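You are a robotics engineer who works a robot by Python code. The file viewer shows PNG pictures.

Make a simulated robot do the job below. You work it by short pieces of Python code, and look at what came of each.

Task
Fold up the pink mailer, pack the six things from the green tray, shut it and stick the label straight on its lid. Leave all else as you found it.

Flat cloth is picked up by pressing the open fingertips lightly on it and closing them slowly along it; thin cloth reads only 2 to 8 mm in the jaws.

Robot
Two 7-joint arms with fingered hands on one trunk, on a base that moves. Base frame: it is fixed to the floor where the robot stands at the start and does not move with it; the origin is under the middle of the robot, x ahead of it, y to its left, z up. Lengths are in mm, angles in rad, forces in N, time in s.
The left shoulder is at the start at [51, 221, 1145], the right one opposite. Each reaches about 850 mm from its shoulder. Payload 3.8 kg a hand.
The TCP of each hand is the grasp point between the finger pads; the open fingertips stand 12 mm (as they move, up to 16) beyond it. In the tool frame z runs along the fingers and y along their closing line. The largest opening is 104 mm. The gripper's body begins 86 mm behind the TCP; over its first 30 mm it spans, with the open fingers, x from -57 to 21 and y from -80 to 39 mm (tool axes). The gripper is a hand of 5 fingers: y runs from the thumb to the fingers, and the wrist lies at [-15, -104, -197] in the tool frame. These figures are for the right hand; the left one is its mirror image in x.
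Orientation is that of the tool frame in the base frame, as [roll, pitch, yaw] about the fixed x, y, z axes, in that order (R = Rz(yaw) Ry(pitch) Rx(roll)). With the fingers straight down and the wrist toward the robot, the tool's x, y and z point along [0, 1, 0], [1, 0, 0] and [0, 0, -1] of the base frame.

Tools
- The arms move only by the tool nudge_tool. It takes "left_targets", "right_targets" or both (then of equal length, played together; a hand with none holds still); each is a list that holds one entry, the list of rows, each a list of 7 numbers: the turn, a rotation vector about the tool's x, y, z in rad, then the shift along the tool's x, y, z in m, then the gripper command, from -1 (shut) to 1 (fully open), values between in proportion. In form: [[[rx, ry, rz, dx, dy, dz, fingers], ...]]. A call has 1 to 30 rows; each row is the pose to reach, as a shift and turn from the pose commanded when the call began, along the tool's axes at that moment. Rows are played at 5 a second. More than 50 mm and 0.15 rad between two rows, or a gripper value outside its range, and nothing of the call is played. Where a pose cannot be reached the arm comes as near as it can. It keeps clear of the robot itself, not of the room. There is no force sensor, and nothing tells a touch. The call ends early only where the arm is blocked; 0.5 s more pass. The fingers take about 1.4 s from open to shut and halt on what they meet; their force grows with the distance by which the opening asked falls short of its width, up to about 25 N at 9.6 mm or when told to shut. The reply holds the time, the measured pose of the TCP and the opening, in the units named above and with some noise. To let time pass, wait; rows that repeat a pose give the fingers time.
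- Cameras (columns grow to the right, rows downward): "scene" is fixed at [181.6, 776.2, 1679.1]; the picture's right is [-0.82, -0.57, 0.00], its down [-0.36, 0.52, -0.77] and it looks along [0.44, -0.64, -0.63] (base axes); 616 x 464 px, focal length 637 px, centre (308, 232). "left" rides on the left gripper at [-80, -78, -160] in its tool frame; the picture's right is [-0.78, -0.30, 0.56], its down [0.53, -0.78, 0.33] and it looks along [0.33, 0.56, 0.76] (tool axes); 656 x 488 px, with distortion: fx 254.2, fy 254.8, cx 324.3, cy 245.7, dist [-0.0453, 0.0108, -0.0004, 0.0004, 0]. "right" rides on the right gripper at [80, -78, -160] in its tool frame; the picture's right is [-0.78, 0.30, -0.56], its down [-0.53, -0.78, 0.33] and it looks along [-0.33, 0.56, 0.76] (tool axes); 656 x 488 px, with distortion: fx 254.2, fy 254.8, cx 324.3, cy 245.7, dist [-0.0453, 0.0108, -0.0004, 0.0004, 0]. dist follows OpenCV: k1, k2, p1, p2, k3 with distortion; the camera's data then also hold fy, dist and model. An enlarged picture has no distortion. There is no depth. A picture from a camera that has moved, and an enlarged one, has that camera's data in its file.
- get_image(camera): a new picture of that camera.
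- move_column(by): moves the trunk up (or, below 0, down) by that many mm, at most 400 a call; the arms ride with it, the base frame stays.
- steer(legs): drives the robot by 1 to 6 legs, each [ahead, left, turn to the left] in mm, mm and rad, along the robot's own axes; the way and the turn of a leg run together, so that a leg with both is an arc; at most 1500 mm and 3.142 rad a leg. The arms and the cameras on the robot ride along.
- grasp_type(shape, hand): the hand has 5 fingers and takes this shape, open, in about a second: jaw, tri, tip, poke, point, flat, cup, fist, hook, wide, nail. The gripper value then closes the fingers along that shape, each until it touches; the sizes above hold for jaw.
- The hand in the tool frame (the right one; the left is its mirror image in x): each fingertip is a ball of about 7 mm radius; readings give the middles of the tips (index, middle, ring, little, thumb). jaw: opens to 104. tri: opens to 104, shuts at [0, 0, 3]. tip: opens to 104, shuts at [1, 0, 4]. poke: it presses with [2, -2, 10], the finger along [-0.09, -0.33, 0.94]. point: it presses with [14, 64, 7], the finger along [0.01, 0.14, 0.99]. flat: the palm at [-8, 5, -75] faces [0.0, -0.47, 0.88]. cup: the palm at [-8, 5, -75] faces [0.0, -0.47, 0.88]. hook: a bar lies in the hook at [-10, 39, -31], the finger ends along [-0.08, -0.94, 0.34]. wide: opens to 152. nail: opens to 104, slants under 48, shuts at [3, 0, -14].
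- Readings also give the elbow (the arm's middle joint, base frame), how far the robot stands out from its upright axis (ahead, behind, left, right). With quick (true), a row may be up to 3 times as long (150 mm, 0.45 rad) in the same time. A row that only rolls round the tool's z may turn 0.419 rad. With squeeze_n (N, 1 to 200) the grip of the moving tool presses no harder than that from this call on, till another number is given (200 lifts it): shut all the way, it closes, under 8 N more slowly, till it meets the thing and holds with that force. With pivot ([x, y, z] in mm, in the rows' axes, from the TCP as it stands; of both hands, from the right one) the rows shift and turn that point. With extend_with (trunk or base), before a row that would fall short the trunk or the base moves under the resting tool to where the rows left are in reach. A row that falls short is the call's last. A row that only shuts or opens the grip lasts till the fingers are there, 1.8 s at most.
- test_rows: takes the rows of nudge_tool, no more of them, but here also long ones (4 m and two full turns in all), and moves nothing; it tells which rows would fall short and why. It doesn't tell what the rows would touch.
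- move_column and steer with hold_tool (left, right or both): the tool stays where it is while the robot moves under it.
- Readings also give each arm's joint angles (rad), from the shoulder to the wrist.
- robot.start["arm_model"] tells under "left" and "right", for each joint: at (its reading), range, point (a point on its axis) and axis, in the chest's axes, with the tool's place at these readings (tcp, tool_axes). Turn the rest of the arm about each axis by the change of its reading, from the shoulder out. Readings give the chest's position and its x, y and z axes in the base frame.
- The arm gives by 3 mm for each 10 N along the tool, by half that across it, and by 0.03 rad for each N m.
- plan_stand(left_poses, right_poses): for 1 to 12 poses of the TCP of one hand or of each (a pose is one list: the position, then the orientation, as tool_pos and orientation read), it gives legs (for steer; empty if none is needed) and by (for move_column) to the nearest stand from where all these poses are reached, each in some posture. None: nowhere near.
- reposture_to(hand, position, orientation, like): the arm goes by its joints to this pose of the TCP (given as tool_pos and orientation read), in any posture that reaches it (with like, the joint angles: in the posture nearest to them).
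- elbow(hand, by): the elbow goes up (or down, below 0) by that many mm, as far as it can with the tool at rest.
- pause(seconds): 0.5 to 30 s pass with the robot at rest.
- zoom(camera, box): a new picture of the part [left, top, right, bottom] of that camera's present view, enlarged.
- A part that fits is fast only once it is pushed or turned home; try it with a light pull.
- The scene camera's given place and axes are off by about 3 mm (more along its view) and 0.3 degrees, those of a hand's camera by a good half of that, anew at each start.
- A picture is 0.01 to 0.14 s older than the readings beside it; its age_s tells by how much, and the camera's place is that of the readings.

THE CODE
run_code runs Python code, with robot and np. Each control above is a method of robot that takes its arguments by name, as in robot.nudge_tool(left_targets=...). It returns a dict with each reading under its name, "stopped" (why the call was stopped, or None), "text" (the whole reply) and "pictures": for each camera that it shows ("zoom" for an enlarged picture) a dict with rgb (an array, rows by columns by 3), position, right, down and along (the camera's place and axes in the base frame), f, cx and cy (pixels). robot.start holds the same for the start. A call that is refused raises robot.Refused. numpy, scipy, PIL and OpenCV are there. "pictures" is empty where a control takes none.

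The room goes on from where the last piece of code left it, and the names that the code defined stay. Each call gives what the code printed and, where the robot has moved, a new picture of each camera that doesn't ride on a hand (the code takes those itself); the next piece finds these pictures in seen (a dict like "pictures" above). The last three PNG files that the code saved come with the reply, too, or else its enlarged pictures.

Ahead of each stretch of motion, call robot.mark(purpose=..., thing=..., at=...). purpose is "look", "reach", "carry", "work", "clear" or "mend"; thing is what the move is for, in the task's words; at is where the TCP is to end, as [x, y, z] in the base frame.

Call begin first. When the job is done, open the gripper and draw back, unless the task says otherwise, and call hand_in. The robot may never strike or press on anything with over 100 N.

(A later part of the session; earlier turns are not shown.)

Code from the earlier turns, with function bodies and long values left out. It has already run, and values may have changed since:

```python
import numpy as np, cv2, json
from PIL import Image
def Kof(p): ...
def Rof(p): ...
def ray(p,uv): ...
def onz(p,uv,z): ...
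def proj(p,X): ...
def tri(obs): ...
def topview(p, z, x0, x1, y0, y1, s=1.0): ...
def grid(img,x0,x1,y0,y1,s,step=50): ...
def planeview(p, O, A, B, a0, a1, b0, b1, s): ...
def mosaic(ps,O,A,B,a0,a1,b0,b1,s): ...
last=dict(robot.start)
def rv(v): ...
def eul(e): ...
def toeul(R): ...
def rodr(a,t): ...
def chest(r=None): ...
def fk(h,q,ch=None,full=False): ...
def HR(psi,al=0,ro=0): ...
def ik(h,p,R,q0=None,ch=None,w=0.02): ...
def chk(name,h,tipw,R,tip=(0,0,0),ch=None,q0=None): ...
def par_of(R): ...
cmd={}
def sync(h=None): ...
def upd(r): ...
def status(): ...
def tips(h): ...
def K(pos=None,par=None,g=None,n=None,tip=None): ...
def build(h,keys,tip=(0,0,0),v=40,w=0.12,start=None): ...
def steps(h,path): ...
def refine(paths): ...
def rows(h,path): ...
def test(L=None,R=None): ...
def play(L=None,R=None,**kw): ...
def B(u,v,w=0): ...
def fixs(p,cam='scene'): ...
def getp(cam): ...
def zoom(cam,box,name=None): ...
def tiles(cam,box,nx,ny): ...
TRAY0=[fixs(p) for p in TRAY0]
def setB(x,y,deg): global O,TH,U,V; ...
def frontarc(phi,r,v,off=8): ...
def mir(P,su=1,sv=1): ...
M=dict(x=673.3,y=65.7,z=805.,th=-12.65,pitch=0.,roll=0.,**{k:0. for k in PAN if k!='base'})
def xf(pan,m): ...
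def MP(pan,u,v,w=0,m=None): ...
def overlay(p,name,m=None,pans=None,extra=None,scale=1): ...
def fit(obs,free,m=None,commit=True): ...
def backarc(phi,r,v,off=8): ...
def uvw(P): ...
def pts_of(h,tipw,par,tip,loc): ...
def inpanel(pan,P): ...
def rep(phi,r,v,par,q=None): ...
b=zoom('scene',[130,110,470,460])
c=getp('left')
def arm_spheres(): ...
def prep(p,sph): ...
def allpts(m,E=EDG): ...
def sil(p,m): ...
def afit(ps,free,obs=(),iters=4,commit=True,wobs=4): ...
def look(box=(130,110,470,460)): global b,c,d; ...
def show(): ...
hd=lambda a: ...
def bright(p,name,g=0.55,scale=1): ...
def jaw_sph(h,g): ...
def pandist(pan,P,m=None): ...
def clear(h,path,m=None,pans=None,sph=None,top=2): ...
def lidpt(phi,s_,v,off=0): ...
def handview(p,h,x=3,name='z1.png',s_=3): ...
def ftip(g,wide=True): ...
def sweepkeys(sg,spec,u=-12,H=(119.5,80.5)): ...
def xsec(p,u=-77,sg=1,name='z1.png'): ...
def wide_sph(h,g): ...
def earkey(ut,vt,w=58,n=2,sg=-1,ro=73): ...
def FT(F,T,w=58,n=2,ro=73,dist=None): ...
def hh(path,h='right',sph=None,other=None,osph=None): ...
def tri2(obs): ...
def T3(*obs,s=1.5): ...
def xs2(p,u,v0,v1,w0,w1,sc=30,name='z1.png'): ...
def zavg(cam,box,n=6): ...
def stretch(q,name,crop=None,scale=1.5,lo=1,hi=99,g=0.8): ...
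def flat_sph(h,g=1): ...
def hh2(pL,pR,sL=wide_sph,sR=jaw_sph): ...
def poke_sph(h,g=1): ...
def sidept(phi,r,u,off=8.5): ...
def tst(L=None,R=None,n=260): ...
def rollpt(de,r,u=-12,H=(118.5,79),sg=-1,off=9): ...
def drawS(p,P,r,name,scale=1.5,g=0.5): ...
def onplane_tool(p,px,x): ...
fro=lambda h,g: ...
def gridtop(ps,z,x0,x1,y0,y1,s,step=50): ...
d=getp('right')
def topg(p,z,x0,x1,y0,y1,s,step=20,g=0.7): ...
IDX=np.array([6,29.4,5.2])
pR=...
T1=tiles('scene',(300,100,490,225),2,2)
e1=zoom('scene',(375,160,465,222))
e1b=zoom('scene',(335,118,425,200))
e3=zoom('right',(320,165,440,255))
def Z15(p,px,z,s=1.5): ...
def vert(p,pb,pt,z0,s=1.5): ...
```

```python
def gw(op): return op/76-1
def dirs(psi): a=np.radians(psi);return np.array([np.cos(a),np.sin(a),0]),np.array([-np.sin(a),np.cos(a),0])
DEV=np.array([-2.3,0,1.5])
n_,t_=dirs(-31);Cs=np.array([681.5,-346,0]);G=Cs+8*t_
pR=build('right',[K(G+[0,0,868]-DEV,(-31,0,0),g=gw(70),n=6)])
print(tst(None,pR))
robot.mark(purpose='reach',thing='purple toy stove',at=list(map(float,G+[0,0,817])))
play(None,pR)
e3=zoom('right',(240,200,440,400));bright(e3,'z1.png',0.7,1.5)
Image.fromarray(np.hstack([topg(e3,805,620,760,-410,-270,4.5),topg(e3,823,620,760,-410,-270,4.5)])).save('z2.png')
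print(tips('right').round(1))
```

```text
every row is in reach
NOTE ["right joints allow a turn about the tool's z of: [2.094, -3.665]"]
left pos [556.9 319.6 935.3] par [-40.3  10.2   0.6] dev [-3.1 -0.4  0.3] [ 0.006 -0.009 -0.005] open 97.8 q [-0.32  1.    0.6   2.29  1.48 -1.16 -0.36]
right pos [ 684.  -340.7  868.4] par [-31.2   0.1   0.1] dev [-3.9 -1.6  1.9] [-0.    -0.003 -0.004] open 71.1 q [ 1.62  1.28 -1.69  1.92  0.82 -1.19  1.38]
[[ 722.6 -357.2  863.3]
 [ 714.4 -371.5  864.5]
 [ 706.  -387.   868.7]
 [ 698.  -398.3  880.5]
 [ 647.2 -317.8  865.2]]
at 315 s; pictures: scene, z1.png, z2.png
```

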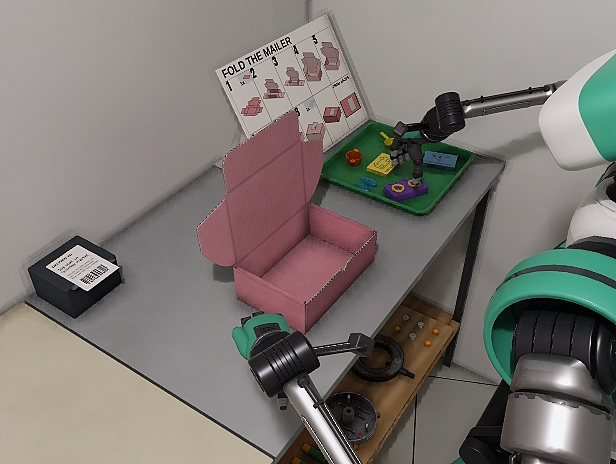

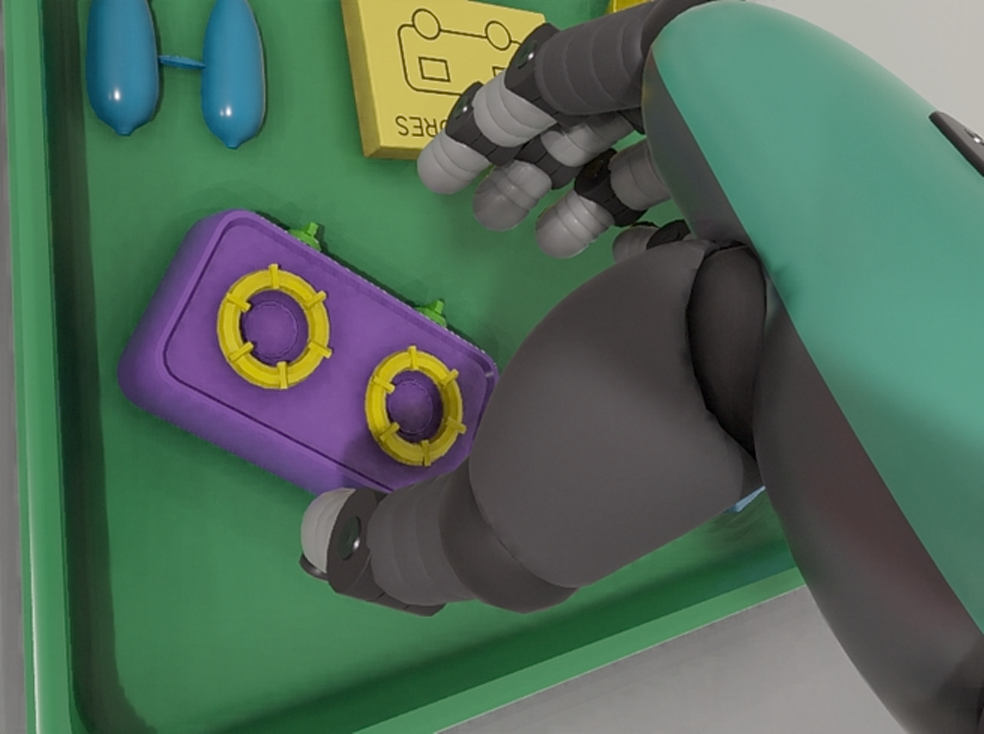

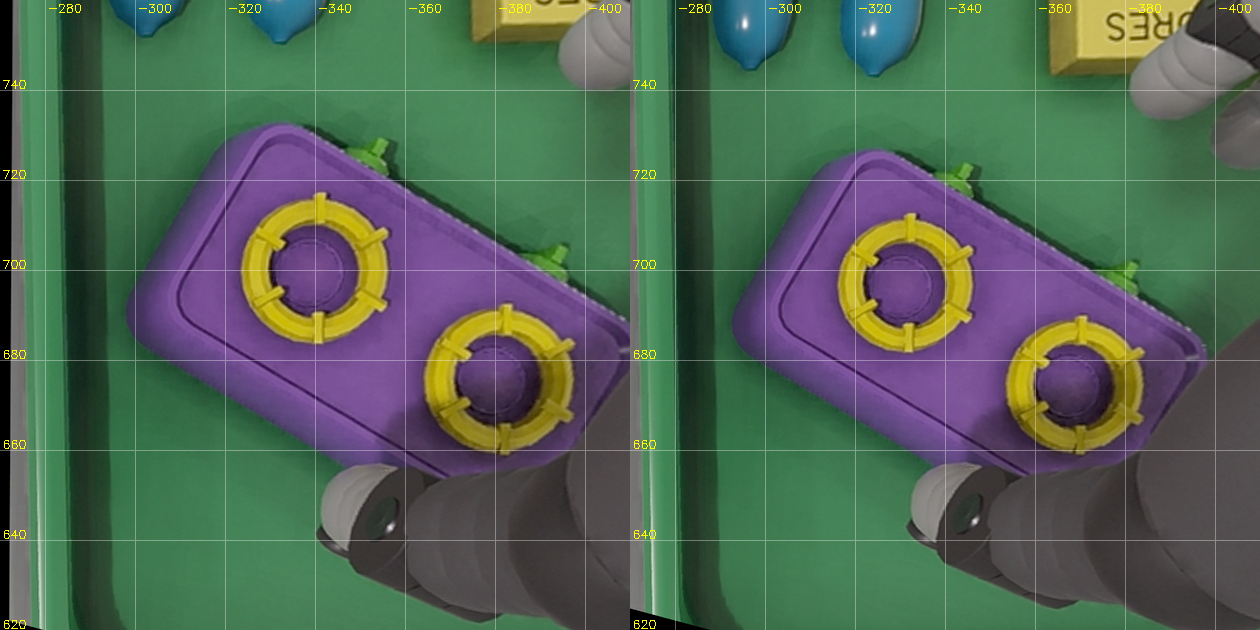

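```python
G=np.array([687.5,-341.3,0])+[3.2,1.2,0]
pR=build('right',[K(G+[0,0,830],n=2),K(G+[0,0,814],n=2)])
play(None,pR)
pR=build('right',[K(g=-1,n=1)]);play(None,pR,squeeze_n=10)
print(last['right_fingertips'])
e3=zoom('right',(240,200,440,400));bright(e3,'z1.png',0.7,1.5)
```

```text
NOTE ["right joints allow a turn about the tool's z of: [2.269, -2.967]"]
left pos [556.5 319.5 935.4] par [-40.3  10.2   0.6] dev [-3.5 -0.5  0.4] [ 0.006 -0.009 -0.005] open 97.8 q [-0.32  1.    0.6   2.29  1.48 -1.16 -0.36]
right pos [ 686.2 -341.   814.5] par [-31.2   0.1   0.1] dev [-4.5 -0.9  0.5] [ 0.    -0.002 -0.004] open 71.1 q [ 1.52  1.24 -1.72  1.85  0.73 -1.1   1.45]
NOTE ["right joints allow a turn about the tool's z of: [2.269, -2.967]"]
left pos [556.5 319.6 935.4] par [-40.3  10.2   0.6] dev [-3.5 -0.4  0.4] [ 0.006 -0.009 -0.005] open 97.8 q [-0.32  1.    0.6   2.29  1.48 -1.16 -0.36]
right pos [ 686.1 -341.1  814.7] par [-31.2   0.1   0.1] dev [-4.6 -1.   0.7] [ 0.    -0.002 -0.004] open 53.9 q [ 1.52  1.24 -1.72  1.85  0.73 -1.1   1.45]
[[7.0, 32.0, 4.2], [-10.9, 25.6, 3.3], [-27.9, 33.7, 0.0], [-43.1, 42.8, -13.0], [0.5, -40.3, 2.9]]
at 318 s; pictures: scene, z1.png
```

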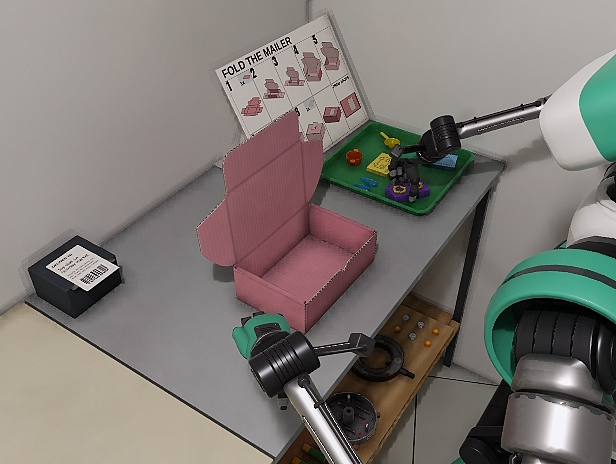

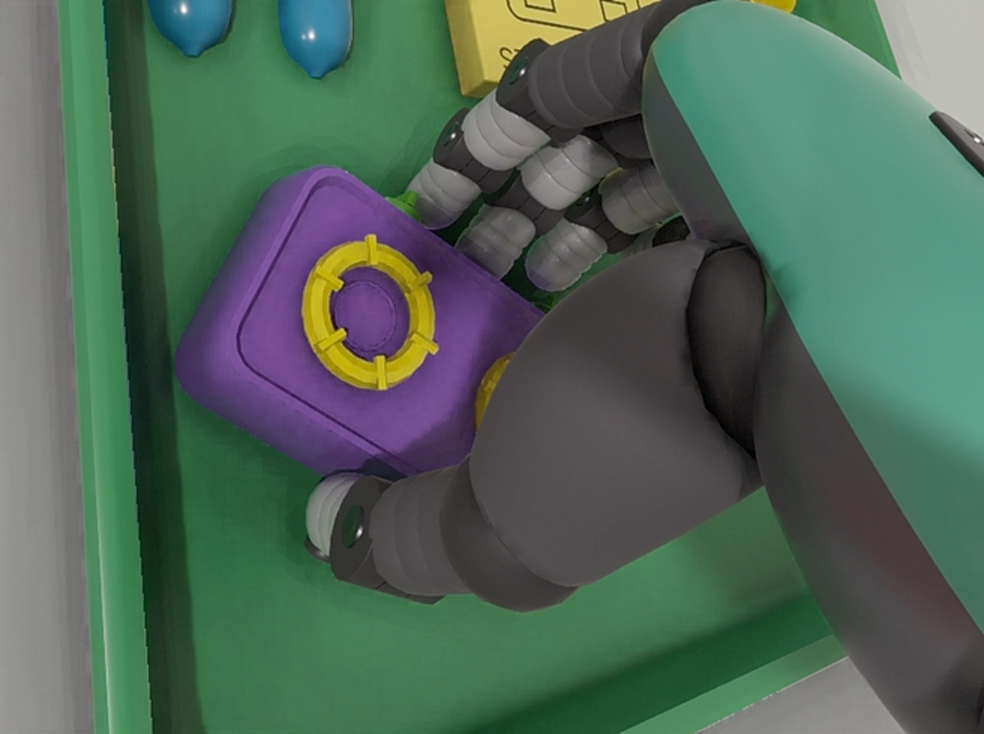

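```python
c0=cmd['right'];D2=np.array([-2.0,0.5,0])
P=B(16,-41,0)-D2
pR=build('right',[K(c0['p']+[0,0,14],n=1),K(c0['p']+[0,15,70],(-28,0,0),n=2),K((700,-210,920),(-16,0,0),n=4),K((P[0]-2,P[1]-40,922),(-2,0,0),n=4),K((P[0],P[1],880),(0,0,0),n=2),K((P[0],P[1],830),n=2),K((P[0],P[1],814),n=3)])
print(tst(None,pR))
gs=lambda op:(lambda h,g: jaw_sph(h,op/52-1))
clear('right',pR[7:],sph=gs(66),top=2)
robot.mark(purpose='carry',thing='purple toy stove',at=list(map(float,pR[-1]['p'])))
play(None,pR[:13])
e3=zoom('right',(140,130,480,450));overlay(bright(e3,None,0.7),'z1.png',pans=['base','iR','iL','back','front'],scale=1.5)
print(last['right_fingertips'])
```

```text
every row is in reach
0 [   4. -198.  116.] [(31, 'flR', 'f0mid'), (66, 'oR', 'thtip')] low 909 f1tip
1 [   9. -155.  116.] [(20, 'flR', 'f0mid'), (37, 'oR', 'thtip')] low 910 f1tip
2 [  13. -114.  117.] [(17, 'flR', 'f0mid'), (17, 'lid', 'f0mid')] low 910 f1tip
3 [ 16. -81. 117.] [(15, 'lid', 'f0mid'), (16, 'flR', 'f3mid')] low 910 f1tip
4 [ 17. -55. 102.] [(12, 'lid', 'f0mid'), (16, 'flR', 'f3mid')] low 895 f1tip
5 [ 18. -41.  75.] [(9, 'lid', 'f3mid'), (17, 'back', 'f1dist')] low 868 f1tip
6 [ 18. -41.  47.] [(6, 'back', 'f3mid'), (6, 'lid', 'f3mid')] low 840 f1tip
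7 [ 18. -41.  25.] [(4, 'back', 'f3mid'), (13, 'lid', 'f3mid')] low 818 f1tip
8 [ 18. -41.  17.] [(3, 'back', 'f3mid'), (5, 'base', 'f1tip')] low 810 f1tip
9 [ 18. -41.  11.] [(0, 'base', 'f1tip'), (3, 'back', 'f3mid')] low 805 f1tip
10 [ 18. -41.   9.] [(-2, 'base', 'f1tip'), (3, 'back', 'f3mid')] low 802 f1tip
NOTE ["right joints allow a turn about the tool's z of: [2.094, -2.443]"]
left pos [556.8 319.6 935.4] par [-40.3  10.2   0.6] dev [-3.2 -0.4  0.4] [ 0.006 -0.009 -0.005] open 97.8 q [-0.32  1.    0.6   2.29  1.48 -1.16 -0.36]
right pos [717.4 -15.  880.4] par [ 0.   0.  -0.1] dev [-1.3  0.9  0.4] [-0.001 -0.001  0.   ] open 48.1 q [ 1.63  0.54 -1.66  1.73  0.84 -1.25  1.34]
[[5.9, 29.5, 4.3], [-10.9, 25.6, 3.3], [-28.3, 32.3, 0.2], [-43.1, 42.8, -13.0], [0.0, -37.2, 2.8]]
at 321 s; pictures: scene, z1.png
```

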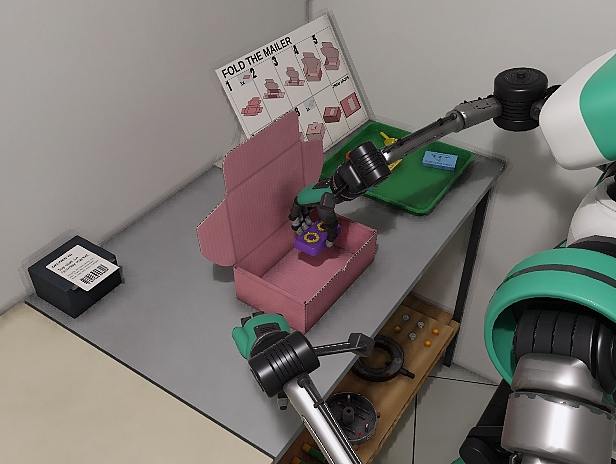

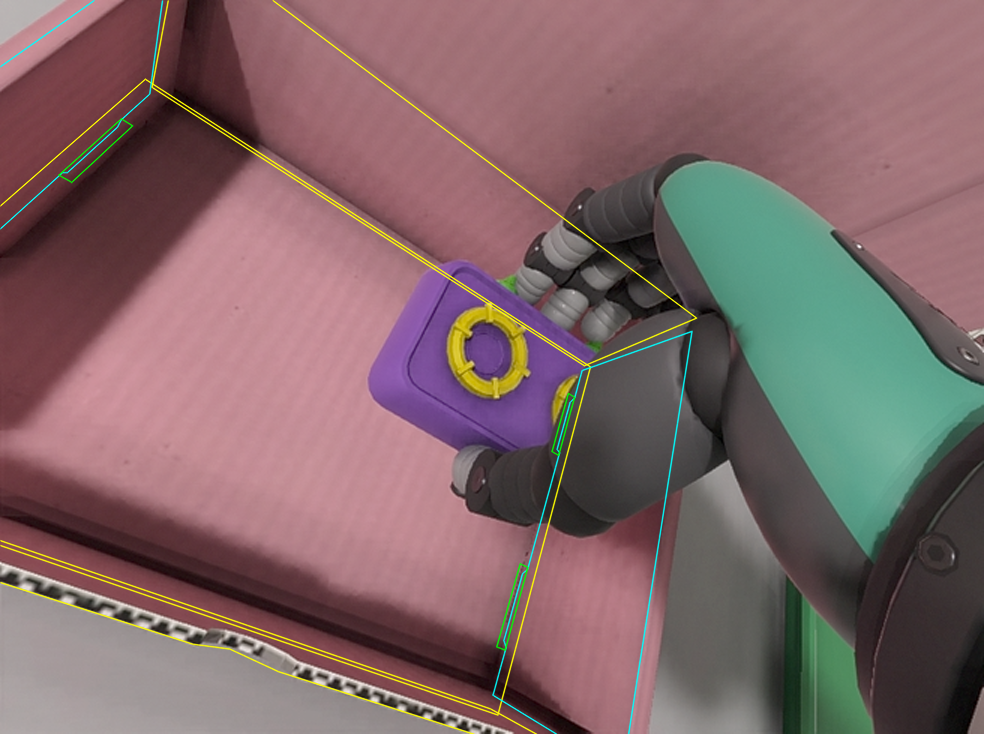

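```python
look((170,90,410,350));afit([b,c,d],['x','y','th']);TH=M['th']
e3=zoom('right',(140,130,480,450));overlay(bright(e3,None,0.7),'z1.png',pans=['base','iR','iL','back','front'],scale=1.5)
overlay(b,'z2.png',scale=1.5)
```

```text
{'x': 700.2, 'y': 24.2, 'th': -0.4} pts [208, 205, 104] median 2.06
at 321 s; pictures: z1.png, z2.png
```

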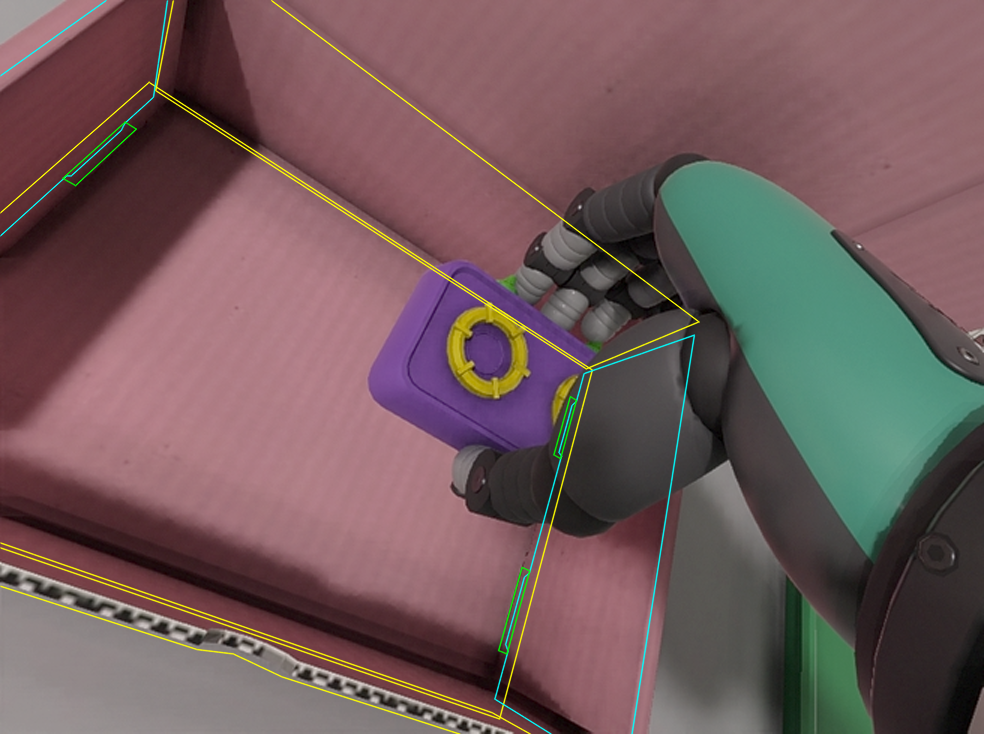

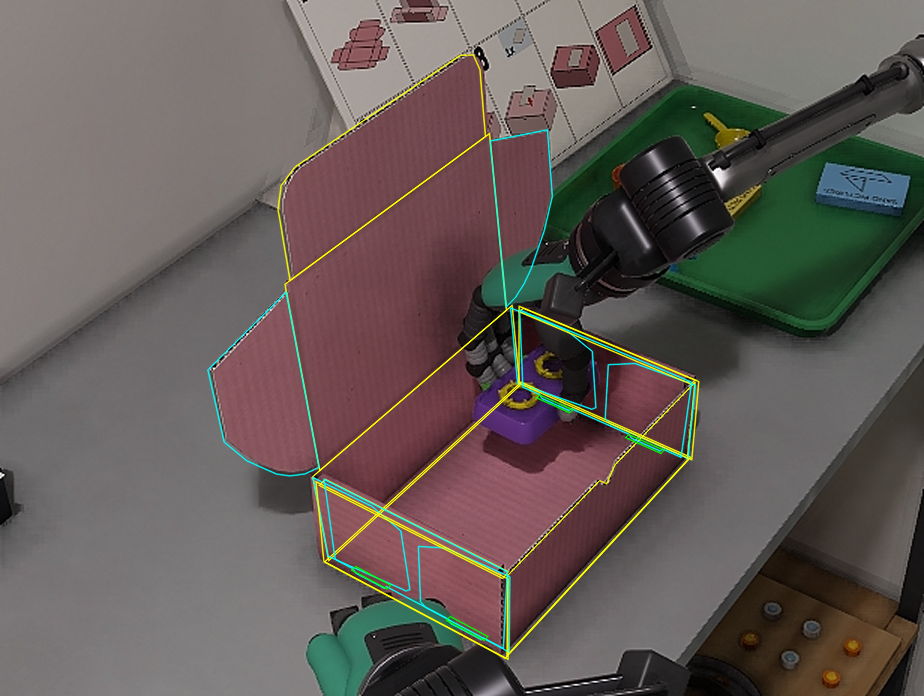

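```python
play(None,pR[13:])
e3=zoom('right',(200,160,460,420));bright(e3,'z1.png',0.7,1.2)
e1=zoom('scene',(405,140,475,185));bright(e1,'z2.png',0.6,1.5)
print(last['right_fingertips'])
```

```text
NOTE ["right joints allow a turn about the tool's z of: [1.92, -2.269]"]
left pos [556.6 319.7 935.4] par [-40.3  10.2   0.6] dev [-3.4 -0.3  0.4] [ 0.006 -0.009 -0.005] open 97.8 q [-0.32  1.    0.6   2.29  1.48 -1.16 -0.36]
right pos [716.4 -17.4 815.6] par [0.  0.1 0.1] dev [-2.3 -1.5  1.6] [ 0.001 -0.003  0.   ] open 48.1 q [ 1.53  0.52 -1.73  1.67  0.73 -1.16  1.4 ]
[[5.9, 29.5, 4.3], [-10.9, 25.6, 3.3], [-28.3, 32.3, 0.2], [-43.1, 42.8, -13.0], [0.0, -37.2, 2.8]]
at 322 s; pictures: scene, z1.png, z2.png
```

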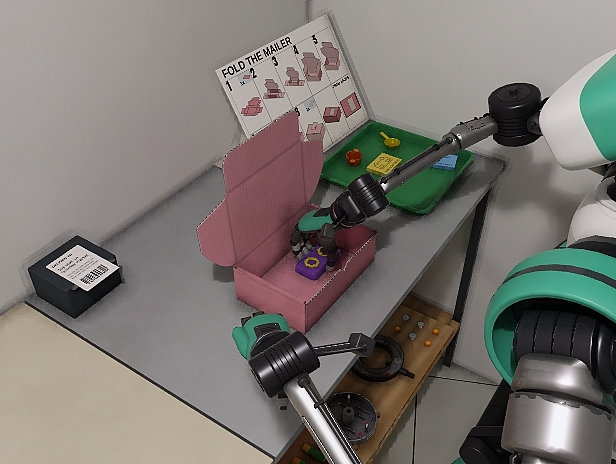

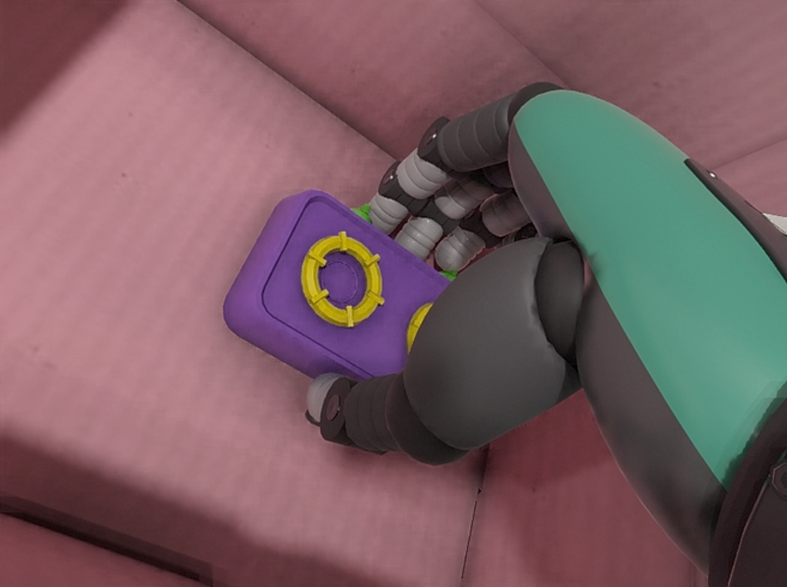

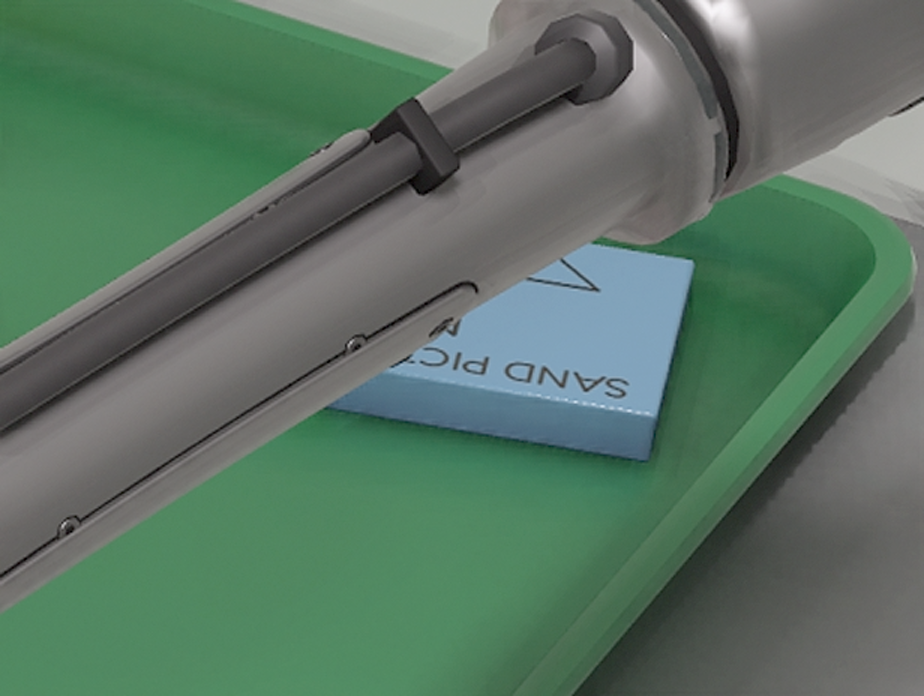

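```python
ZF=804
print(vert(e1,(649,461),(654,415),ZF))
zb=ZF+10.5
Q=np.array([Z15(b,p,zb) for p in [(827,160),(910,172),(901,206),(816,192)]]);print(Q.round(1),Z15(e1,(654,415),zb).round(1),Z15(e1,(694,260),zb).round(1))
ax=(Q[0]-Q[1]+Q[3]-Q[2])/2;az=np.degrees(np.arctan2(ax[1],ax[0]));Cb=Q.mean(0);print(Cb,az,np.linalg.norm(ax),np.linalg.norm(Q[1]-Q[2]))
psi=az-90;n_,t_=dirs(psi);G=Cb*[1,1,0]+6*t_
c0=cmd['right']
pR=build('right',[K(c0['p']+[-4,0,0],g=gw(64),n=2),K(c0['p']+[-6,0,45],n=2),K(c0['p']+[-14,-15,102],(-3,0,0),n=2),K((680,-200,925),(-25,0,0),g=gw(70),n=4),K(G+[6,50,900],(psi+8,0,0),n=6),K(G+[3.5,1,858],(psi,0,0),g=gw(72),n=2)])
print(tst(None,pR));clear('right',pR[:9],sph=wide_sph,top=2)
```

```text
(array([ 625.5, -494.6,  804. ]), np.float64(10.1))
[[ 719.1 -528.5  814.5]
 [ 645.6 -553.6  814.5]
 [ 628.3 -495.7  814.5]
 [ 702.7 -472.7  814.5]] [ 625.8 -493.8  814.5] [ 641.8 -546.9  814.5]
[ 673.922 -512.64   814.5  ] 18.015157894314328 77.81737915164565 60.381405945192604
every row is in reach
0 [ 16. -40.   9.] [(-2, 'base', 'f1tip'), (11, 'back', 'f3mid')] low 802 f1tip
1 [ 15. -40.   9.] [(-2, 'base', 'f1tip'), (6, 'back', 'f3mid')] low 802 f1tip
2 [ 14. -40.  25.] [(9, 'back', 'f3mid'), (14, 'base', 'f1tip')] low 819 f1tip
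3 [ 13. -40.  54.] [(13, 'lid', 'f3mid'), (15, 'back', 'f3mid')] low 848 f1tip
4 [ 10. -45.  88.] [(19, 'lid', 'f0mid'), (28, 'flR', 'f3mid')] low 881 f1tip
5 [  5. -55. 111.] [(26, 'lid', 'f0mid'), (30, 'flR', 'f3mid')] low 904 f1tip
6 [ -1. -80. 115.] [(30, 'iR', 'f2tip'), (30, 'sR', 'f2tip')] low 908 f1tip
7 [  -9. -124.  118.] [(29, 'iR', 'thtip'), (29, 'sR', 'thtip')] low 911 f1tip
8 [ -16. -176.  119.] [(45, 'flR', 'f0mid'), (47, 'oR', 'thtip')] low 913 f1tip
at 322 s; pictures: scene
```

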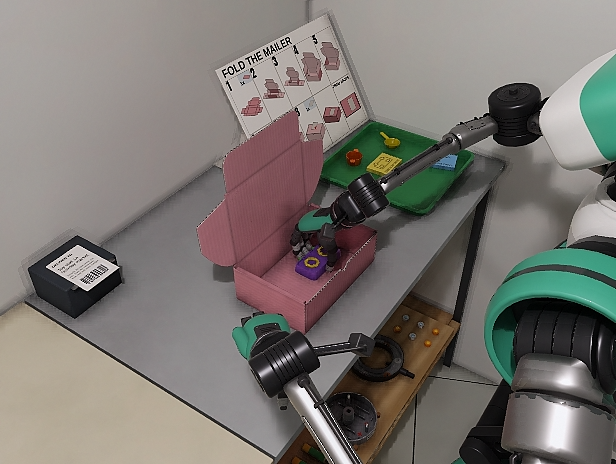

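```python
psi=-73;n_,t_=dirs(psi);Cb=np.array([671.6,-508.8,0]);G=Cb+8*t_
pR=build('right',[K(c0['p']+[-4,0,0],g=gw(64),n=2),K(c0['p']+[-6,0,45],n=2),K(c0['p']+[-14,-15,102],(-3,0,0),n=2),K((680,-200,925),(-25,0,0),g=gw(68),n=4),K(G+[6,50,900],(psi+8,0,0),n=6),K(G+[3.5,1,852],(psi,0,0),g=gw(68),n=2)])
robot.mark(purpose='clear',thing='purple toy stove',at=list(map(float,pR[5]['p'])))
play(None,pR[:6],squeeze_n=200) if False else None
robot.mark(purpose='reach',thing='blue card pack',at=list(map(float,G+[0,0,815])))
play(None,pR)
e3=zoom('right',(240,200,440,400));bright(e3,'z1.png',0.7,1.2)
im=topg(e3,814,600,740,-580,-450,5)
for P in tips('right'): cv2.circle(im,(int((-450-P[1])*5),int((740-P[0])*5)),37,(255,0,0),1)
Image.fromarray(im).save('z2.png')
```

```text
NOTE ["right joints allow a turn about the tool's z of: [1.396, -2.443]"]
left pos [556.  319.8 935.7] par [-40.3  10.2   0.6] dev [-4.  -0.2  0.7] [ 0.006 -0.009 -0.005] open 97.8 q [-0.32  1.    0.6   2.29  1.48 -1.16 -0.36]
right pos [ 679.9 -505.   852.5] par [-73.4  -0.1   0.1] dev [-2.9  0.5  0.5] [ 0.002 -0.    -0.008] open 67.4 q [ 1.59  1.25 -1.68  1.51  0.89 -1.37  1.69]
at 326 s; pictures: scene, z1.png, z2.png
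```

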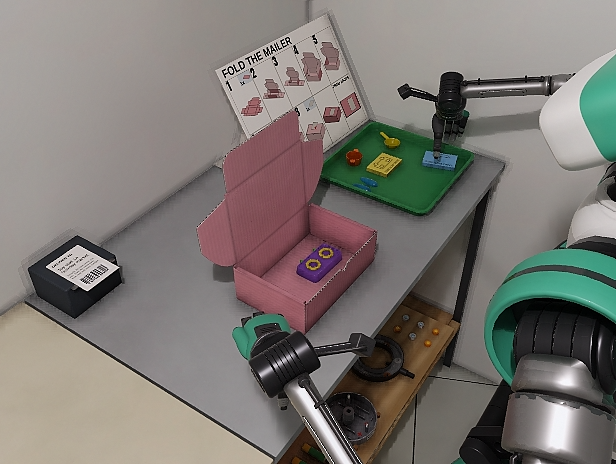

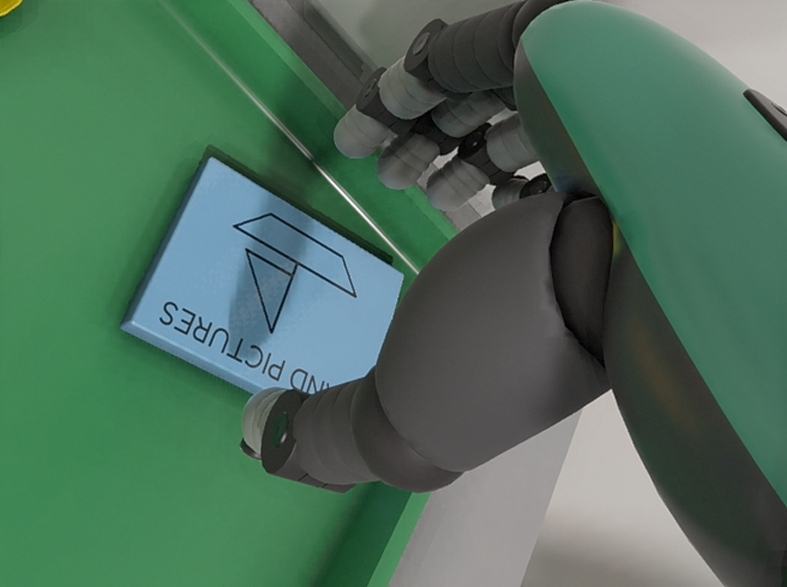

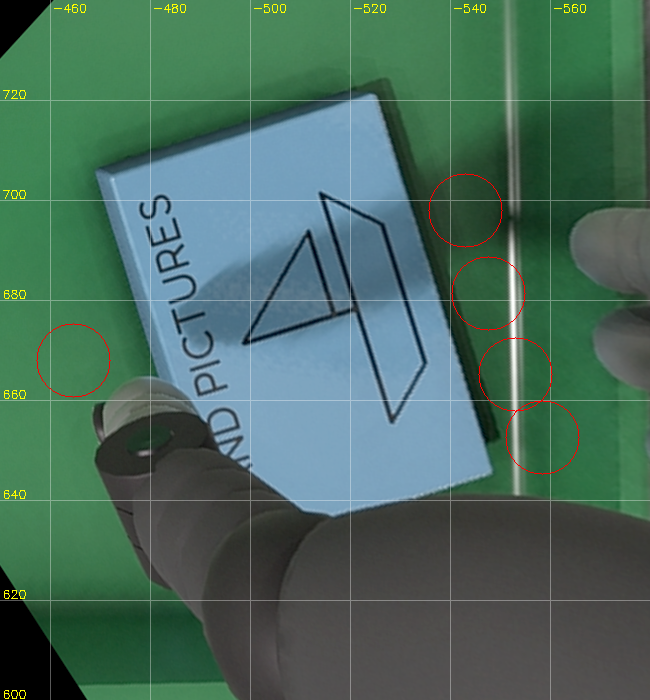

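```python
c0=cmd['right'];G=c0['p']*[1,1,0]+3*n_
pR=build('right',[K(G+[0,0,828],n=2),K(G+[0,0,814],n=2),K(g=-1,n=1)])
play(None,pR,squeeze_n=10)
print(last['right_fingertips'])
e3=zoom('right',(240,200,440,400));bright(e3,'z1.png',0.7,1.2)
```

```text
NOTE ["right joints allow a turn about the tool's z of: [1.222, -1.222]"]
left pos [556.1 319.6 935.8] par [-40.3  10.2   0.6] dev [-3.9 -0.4  0.8] [ 0.006 -0.009 -0.005] open 97.8 q [-0.32  1.    0.6   2.29  1.48 -1.16 -0.36]
right pos [ 680.3 -507.9  817.3] par [-73.3  -0.    0. ] dev [-3.3  0.4  3.3] [ 0.001  0.    -0.005] open 51.1 q [ 1.52  1.22 -1.7   1.46  0.86 -1.29  1.73]
[[6.0, 31.6, 4.3], [-11.0, 31.4, 3.1], [-28.0, 31.4, 0.5], [-40.2, 38.2, -10.9], [0.6, -34.3, 2.8]]
at 329 s; pictures: scene, z1.png
```

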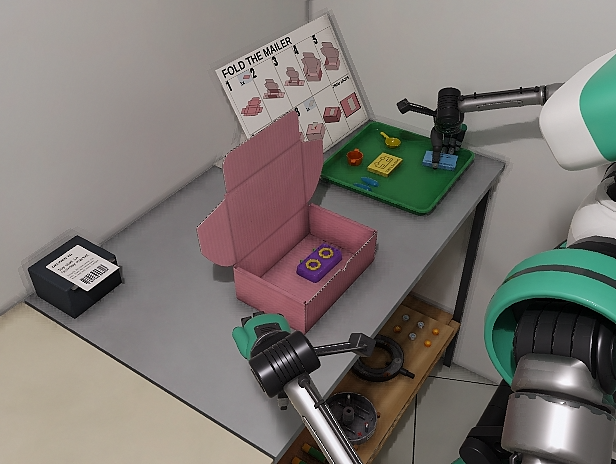

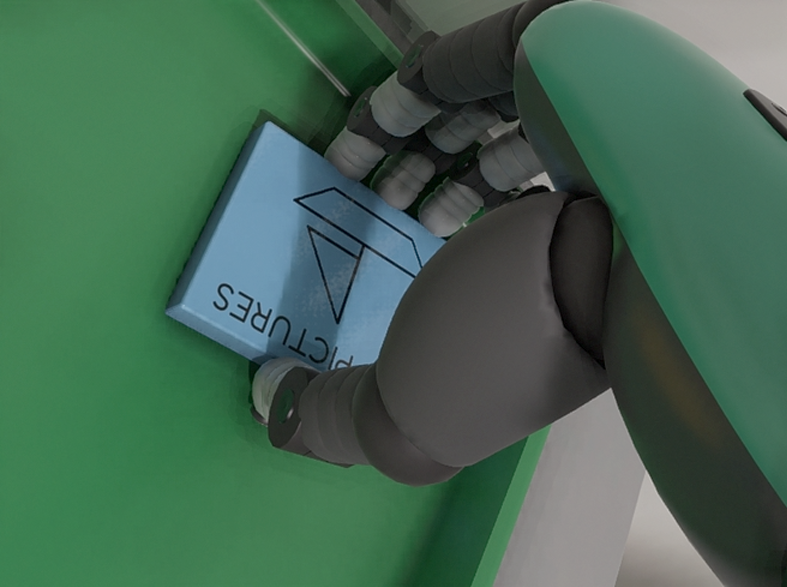

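```python
c0=cmd['right'];P=B(13.5,63,0)-[-2.2,-0.5,0]
pR=build('right',[K(c0['p']+[0,0,18],n=1),K(c0['p']+[0,35,72],(-66,0,0),n=2),K((692,-250,922),(-30,0,0),n=6),K((P[0]-8,P[1]-55,922),(-3,0,0),n=7),K((P[0],P[1],878),(0,0,0),n=2),K((P[0],P[1],832),n=2),K((P[0],P[1],816.5),n=2)])
print(tst(None,pR));clear('right',pR[-8:],sph=gs(66),top=2);hh(pR[-8:],sph=gs(66))
robot.mark(purpose='carry',thing='blue card pack',at=list(map(float,pR[-1]['p'])))
play(None,pR)
e3=zoom('right',(200,160,460,420));bright(e3,'z1.png',0.7,1.2)
print(last['right_fingertips'])
e1=zoom('scene',(335,118,425,200));bright(e1,'z2.png',0.6,1.5)
```

```text
every row is in reach
0 [  5. -26. 117.] [(25, 'lid', 'f0mid'), (46, 'flR', 'f3mid')] low 910 f1tip
1 [  8.   8. 117.] [(23, 'lid', 'f0mid'), (45, 'back', 'f0tip')] low 910 f1tip
2 [ 13.  44. 101.] [(17, 'lid', 'f0mid'), (31, 'back', 'f1tip')] low 894 f1tip
3 [16. 64. 73.] [(11, 'lid', 'f3mid'), (18, 'back', 'f1dist')] low 866 f1tip
4 [16. 64. 47.] [(8, 'lid', 'f3mid'), (9, 'back', 'f3mid')] low 841 f1tip
5 [16. 64. 27.] [(6, 'back', 'f3mid'), (13, 'lid', 'f3mid')] low 820 f1tip
6 [16. 64. 16.] [(5, 'back', 'f3mid'), (5, 'base', 'f1tip')] low 810 f1tip
7 [16. 64. 12.] [(0, 'base', 'f1tip'), (5, 'back', 'f3mid')] low 805 f1tip
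0 183 cam f0mid | 1 156 cam f0mid | 2 121 cam f0mid | 3 94 cam f0mid | 4 86 cam f0mid | 5 83 cam f0mid | 6 82 cam f0mid | 7 83 cam f0mid | 
NOTE ["right joints allow a turn about the tool's z of: [1.222, -1.92]"]
left pos [556.2 319.7 935.7] par [-40.3  10.2   0.6] dev [-3.8 -0.3  0.7] [ 0.006 -0.009 -0.005] open 97.8 q [-0.32  1.    0.6   2.29  1.48 -1.16 -0.36]
right pos [716.4  86.5 817.2] par [-0.2 -0.1 -0.1] dev [ 0.1 -1.1  0.7] [-0.001  0.003 -0.003] open 50.6 q [ 1.53  0.2  -1.72  1.44  0.76 -1.23  1.46]
[[6.0, 31.6, 4.3], [-11.0, 31.4, 3.1], [-27.3, 32.1, -0.6], [-43.1, 40.2, -12.4], [-0.1, -33.8, 3.2]]
at 334 s; pictures: scene, z1.png, z2.png
```

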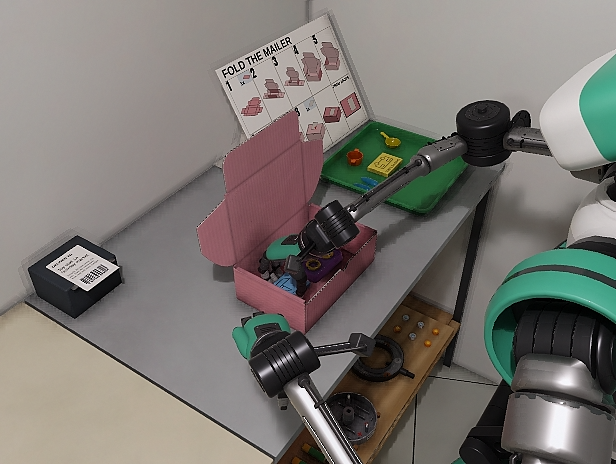

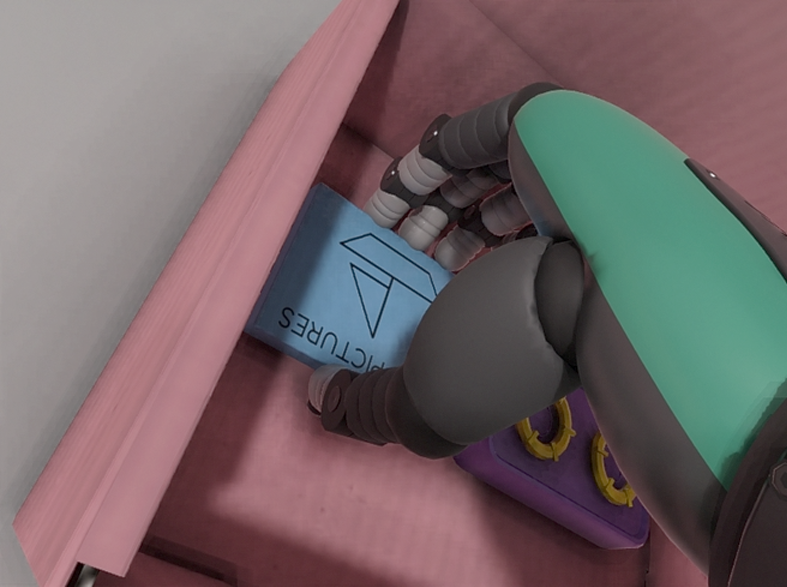

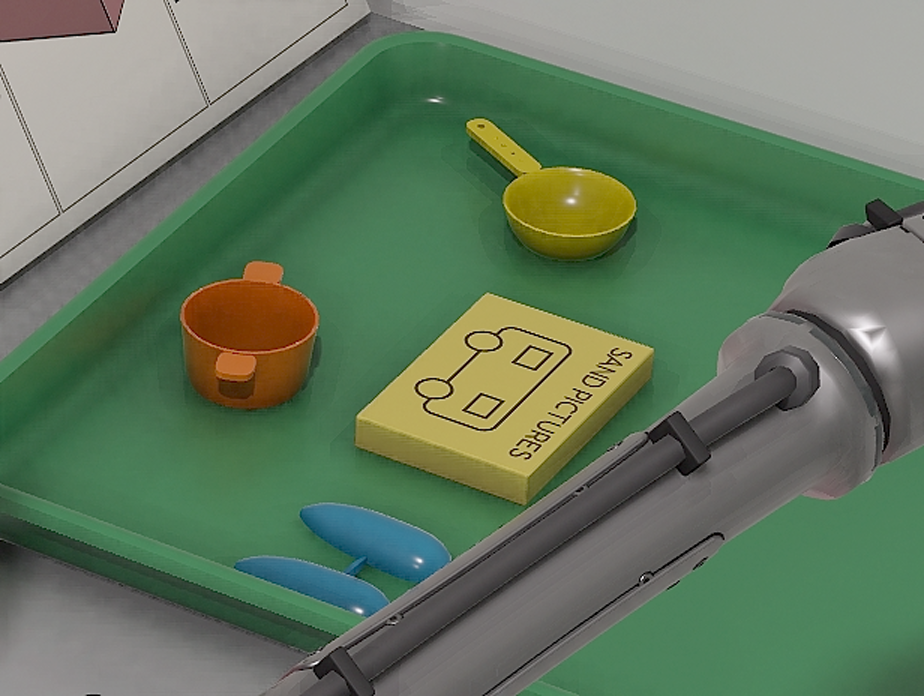

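```python
Q=np.array([Z15(e1,p,813.7) for p in [(356,418),(527,476),(654,349),(487,293)]]);print(Q.round(1))
ax=(Q[0]-Q[3]+Q[1]-Q[2])/2;psi=np.degrees(np.arctan2(ax[1],ax[0]))-90;Cy=Q.mean(0)*[1,1,0];print(Cy,psi)
n_,t_=dirs(psi);G=Cy+7*t_+[2.5,0,0]
c0=cmd['right']
pR=build('right',[K(c0['p']+[-1.5,0,-0.5],g=gw(64),n=2),K(c0['p']+[-3,0,45],n=2),K(c0['p']+[-10,-25,103],n=2),K((712,-170,922),g=gw(68),n=6),K(G+[-10,45,900],(psi,0,0),n=5),K(G+[0,0,852],g=gw(68),n=2)])
print(tst(None,pR));clear('right',pR[4:15],sph=wide_sph,top=1)
robot.mark(purpose='reach',thing='yellow card pack',at=list(map(float,G+[0,0,815])))
play(None,pR)
e3=zoom('right',(220,160,440,380));bright(e3,'z1.png',0.7,1.2)
def topt(p,z,x0,x1,y0,y1,s,name='z2.png',idx=range(5),h='right'):
    im=topg(p,z,x0,x1,y0,y1,s)
    for P in tips(h)[list(idx)]: cv2.circle(im,(int((y1-P[1])*s),int((x1-P[0])*s)),int(7.5*s),(255,0,0),1)
    if name: Image.fromarray(im).save(name)
    return im
topt(e3,813.7,710,850,-470,-330,5)
```

```text
[[ 801.9 -375.7  813.7]
 [ 747.  -377.7  813.7]
 [ 748.5 -456.7  813.7]
 [ 803.8 -455.6  813.7]]
[ 775.308 -416.442    0.   ] 1.2310088801702221
every row is in reach
0 [ 9. 55. 92.] [(20, 'lid', 'f3mid')] low 885 f1tip
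1 [  6.  38. 114.] [(25, 'lid', 'f3mid')] low 908 f1tip
2 [  6.  15. 115.] [(25, 'lid', 'f3mid')] low 909 f1tip
3 [  7. -20. 116.] [(24, 'lid', 'f3mid')] low 910 f1tip
4 [  8. -62. 116.] [(23, 'lid', 'f3mid')] low 910 f1tip
5 [   9. -107.  117.] [(20, 'flR', 'f3mid')] low 910 f1tip
6 [  11. -152.  117.] [(17, 'flR', 'f2mid')] low 910 f1tip
7 [  13. -194.  117.] [(16, 'flR', 'f0mid')] low 910 f1tip
8 [  19. -235.  116.] [(41, 'flR', 'f0mid')] low 910 f1tip
9 [  31. -277.  113.] [(79, 'flR', 'f0mid')] low 907 f1tip
10 [  46. -319.  109.] [(120, 'flR', 'f0mid')] low 902 f1tip
NOTE ["right joints allow a turn about the tool's z of: [1.92, -0.873]"]
left pos [556.1 319.7 935.7] par [-40.3  10.2   0.6] dev [-3.9 -0.3  0.7] [ 0.006 -0.009 -0.005] open 97.8 q [-0.32  1.    0.6   2.29  1.48 -1.16 -0.36]
right pos [ 774.  -412.2  854.3] par [1. 0. 0.] dev [-3.7 -2.8  2.3] [ 0.    -0.001 -0.004] open 69.6 q [ 1.55  1.14 -1.62  1.29  1.44 -0.72  0.2 ]
at 339 s; pictures: scene, z1.png, z2.png
```

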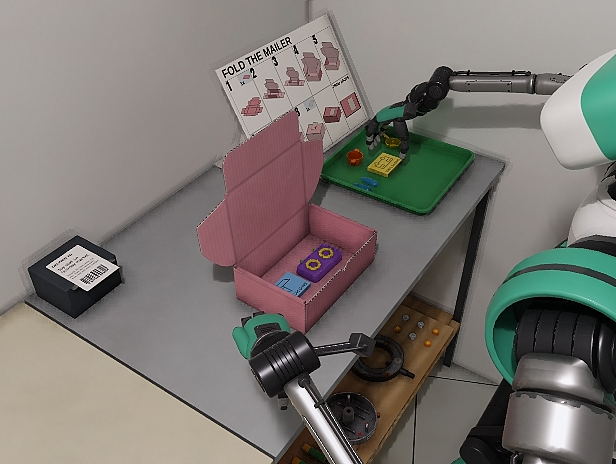

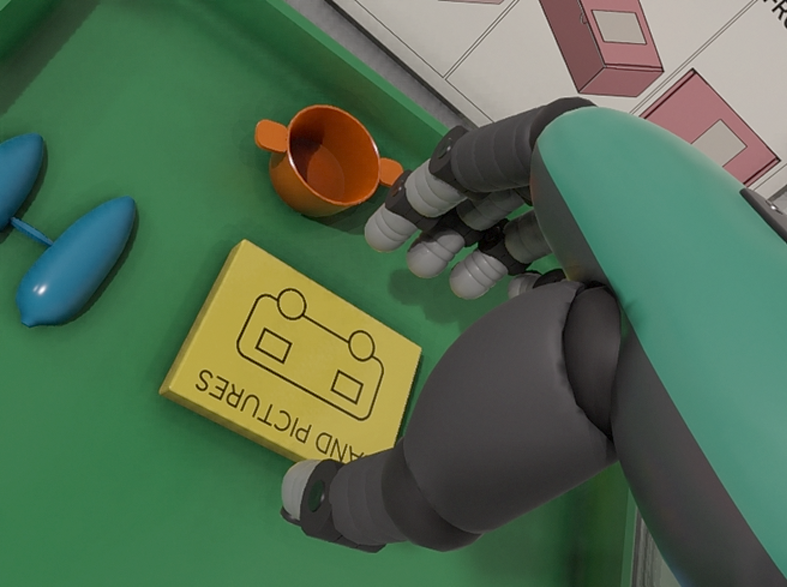

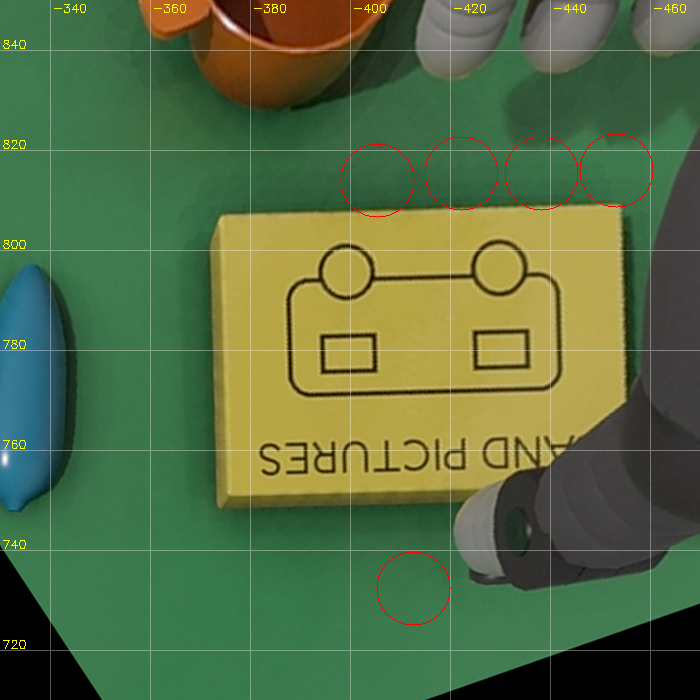

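```python
c0=cmd['right'];G=c0['p']*[1,1,0]+[3,-3,0]
pR=build('right',[K(G+[0,0,828],n=2),K(G+[0,0,813],n=2),K(g=-1,n=1)])
play(None,pR,squeeze_n=10)
print(last['right_fingertips'])
e3=zoom('right',(220,160,440,380));bright(e3,'z1.png',0.7,1.2)
e1=zoom('scene',(255,225,355,310));Image.fromarray(topg(e1,815,620,790,-100,150,4)).save('z2.png')
```

```text
NOTE ["right joints allow a turn about the tool's z of: [1.92, -0.873]"]
left pos [556.1 319.7 935.7] par [-40.3  10.2   0.6] dev [-3.9 -0.3  0.7] [ 0.006 -0.009 -0.005] open 97.8 q [-0.32  1.    0.6   2.29  1.48 -1.16 -0.36]
right pos [ 777.4 -414.   815.1] par [1. 0. 0.] dev [-3.3 -1.6  2.1] [ 0.    -0.001 -0.004] open 55.4 q [ 1.47  1.09 -1.62  1.22  1.45 -0.64  0.18]
[[6.4, 30.6, 3.8], [-11.4, 31.5, 4.1], [-26.8, 30.4, 0.6], [-41.1, 39.0, -10.4], [0.5, -37.9, 3.3]]
at 341 s; pictures: scene, z1.png, z2.png
```

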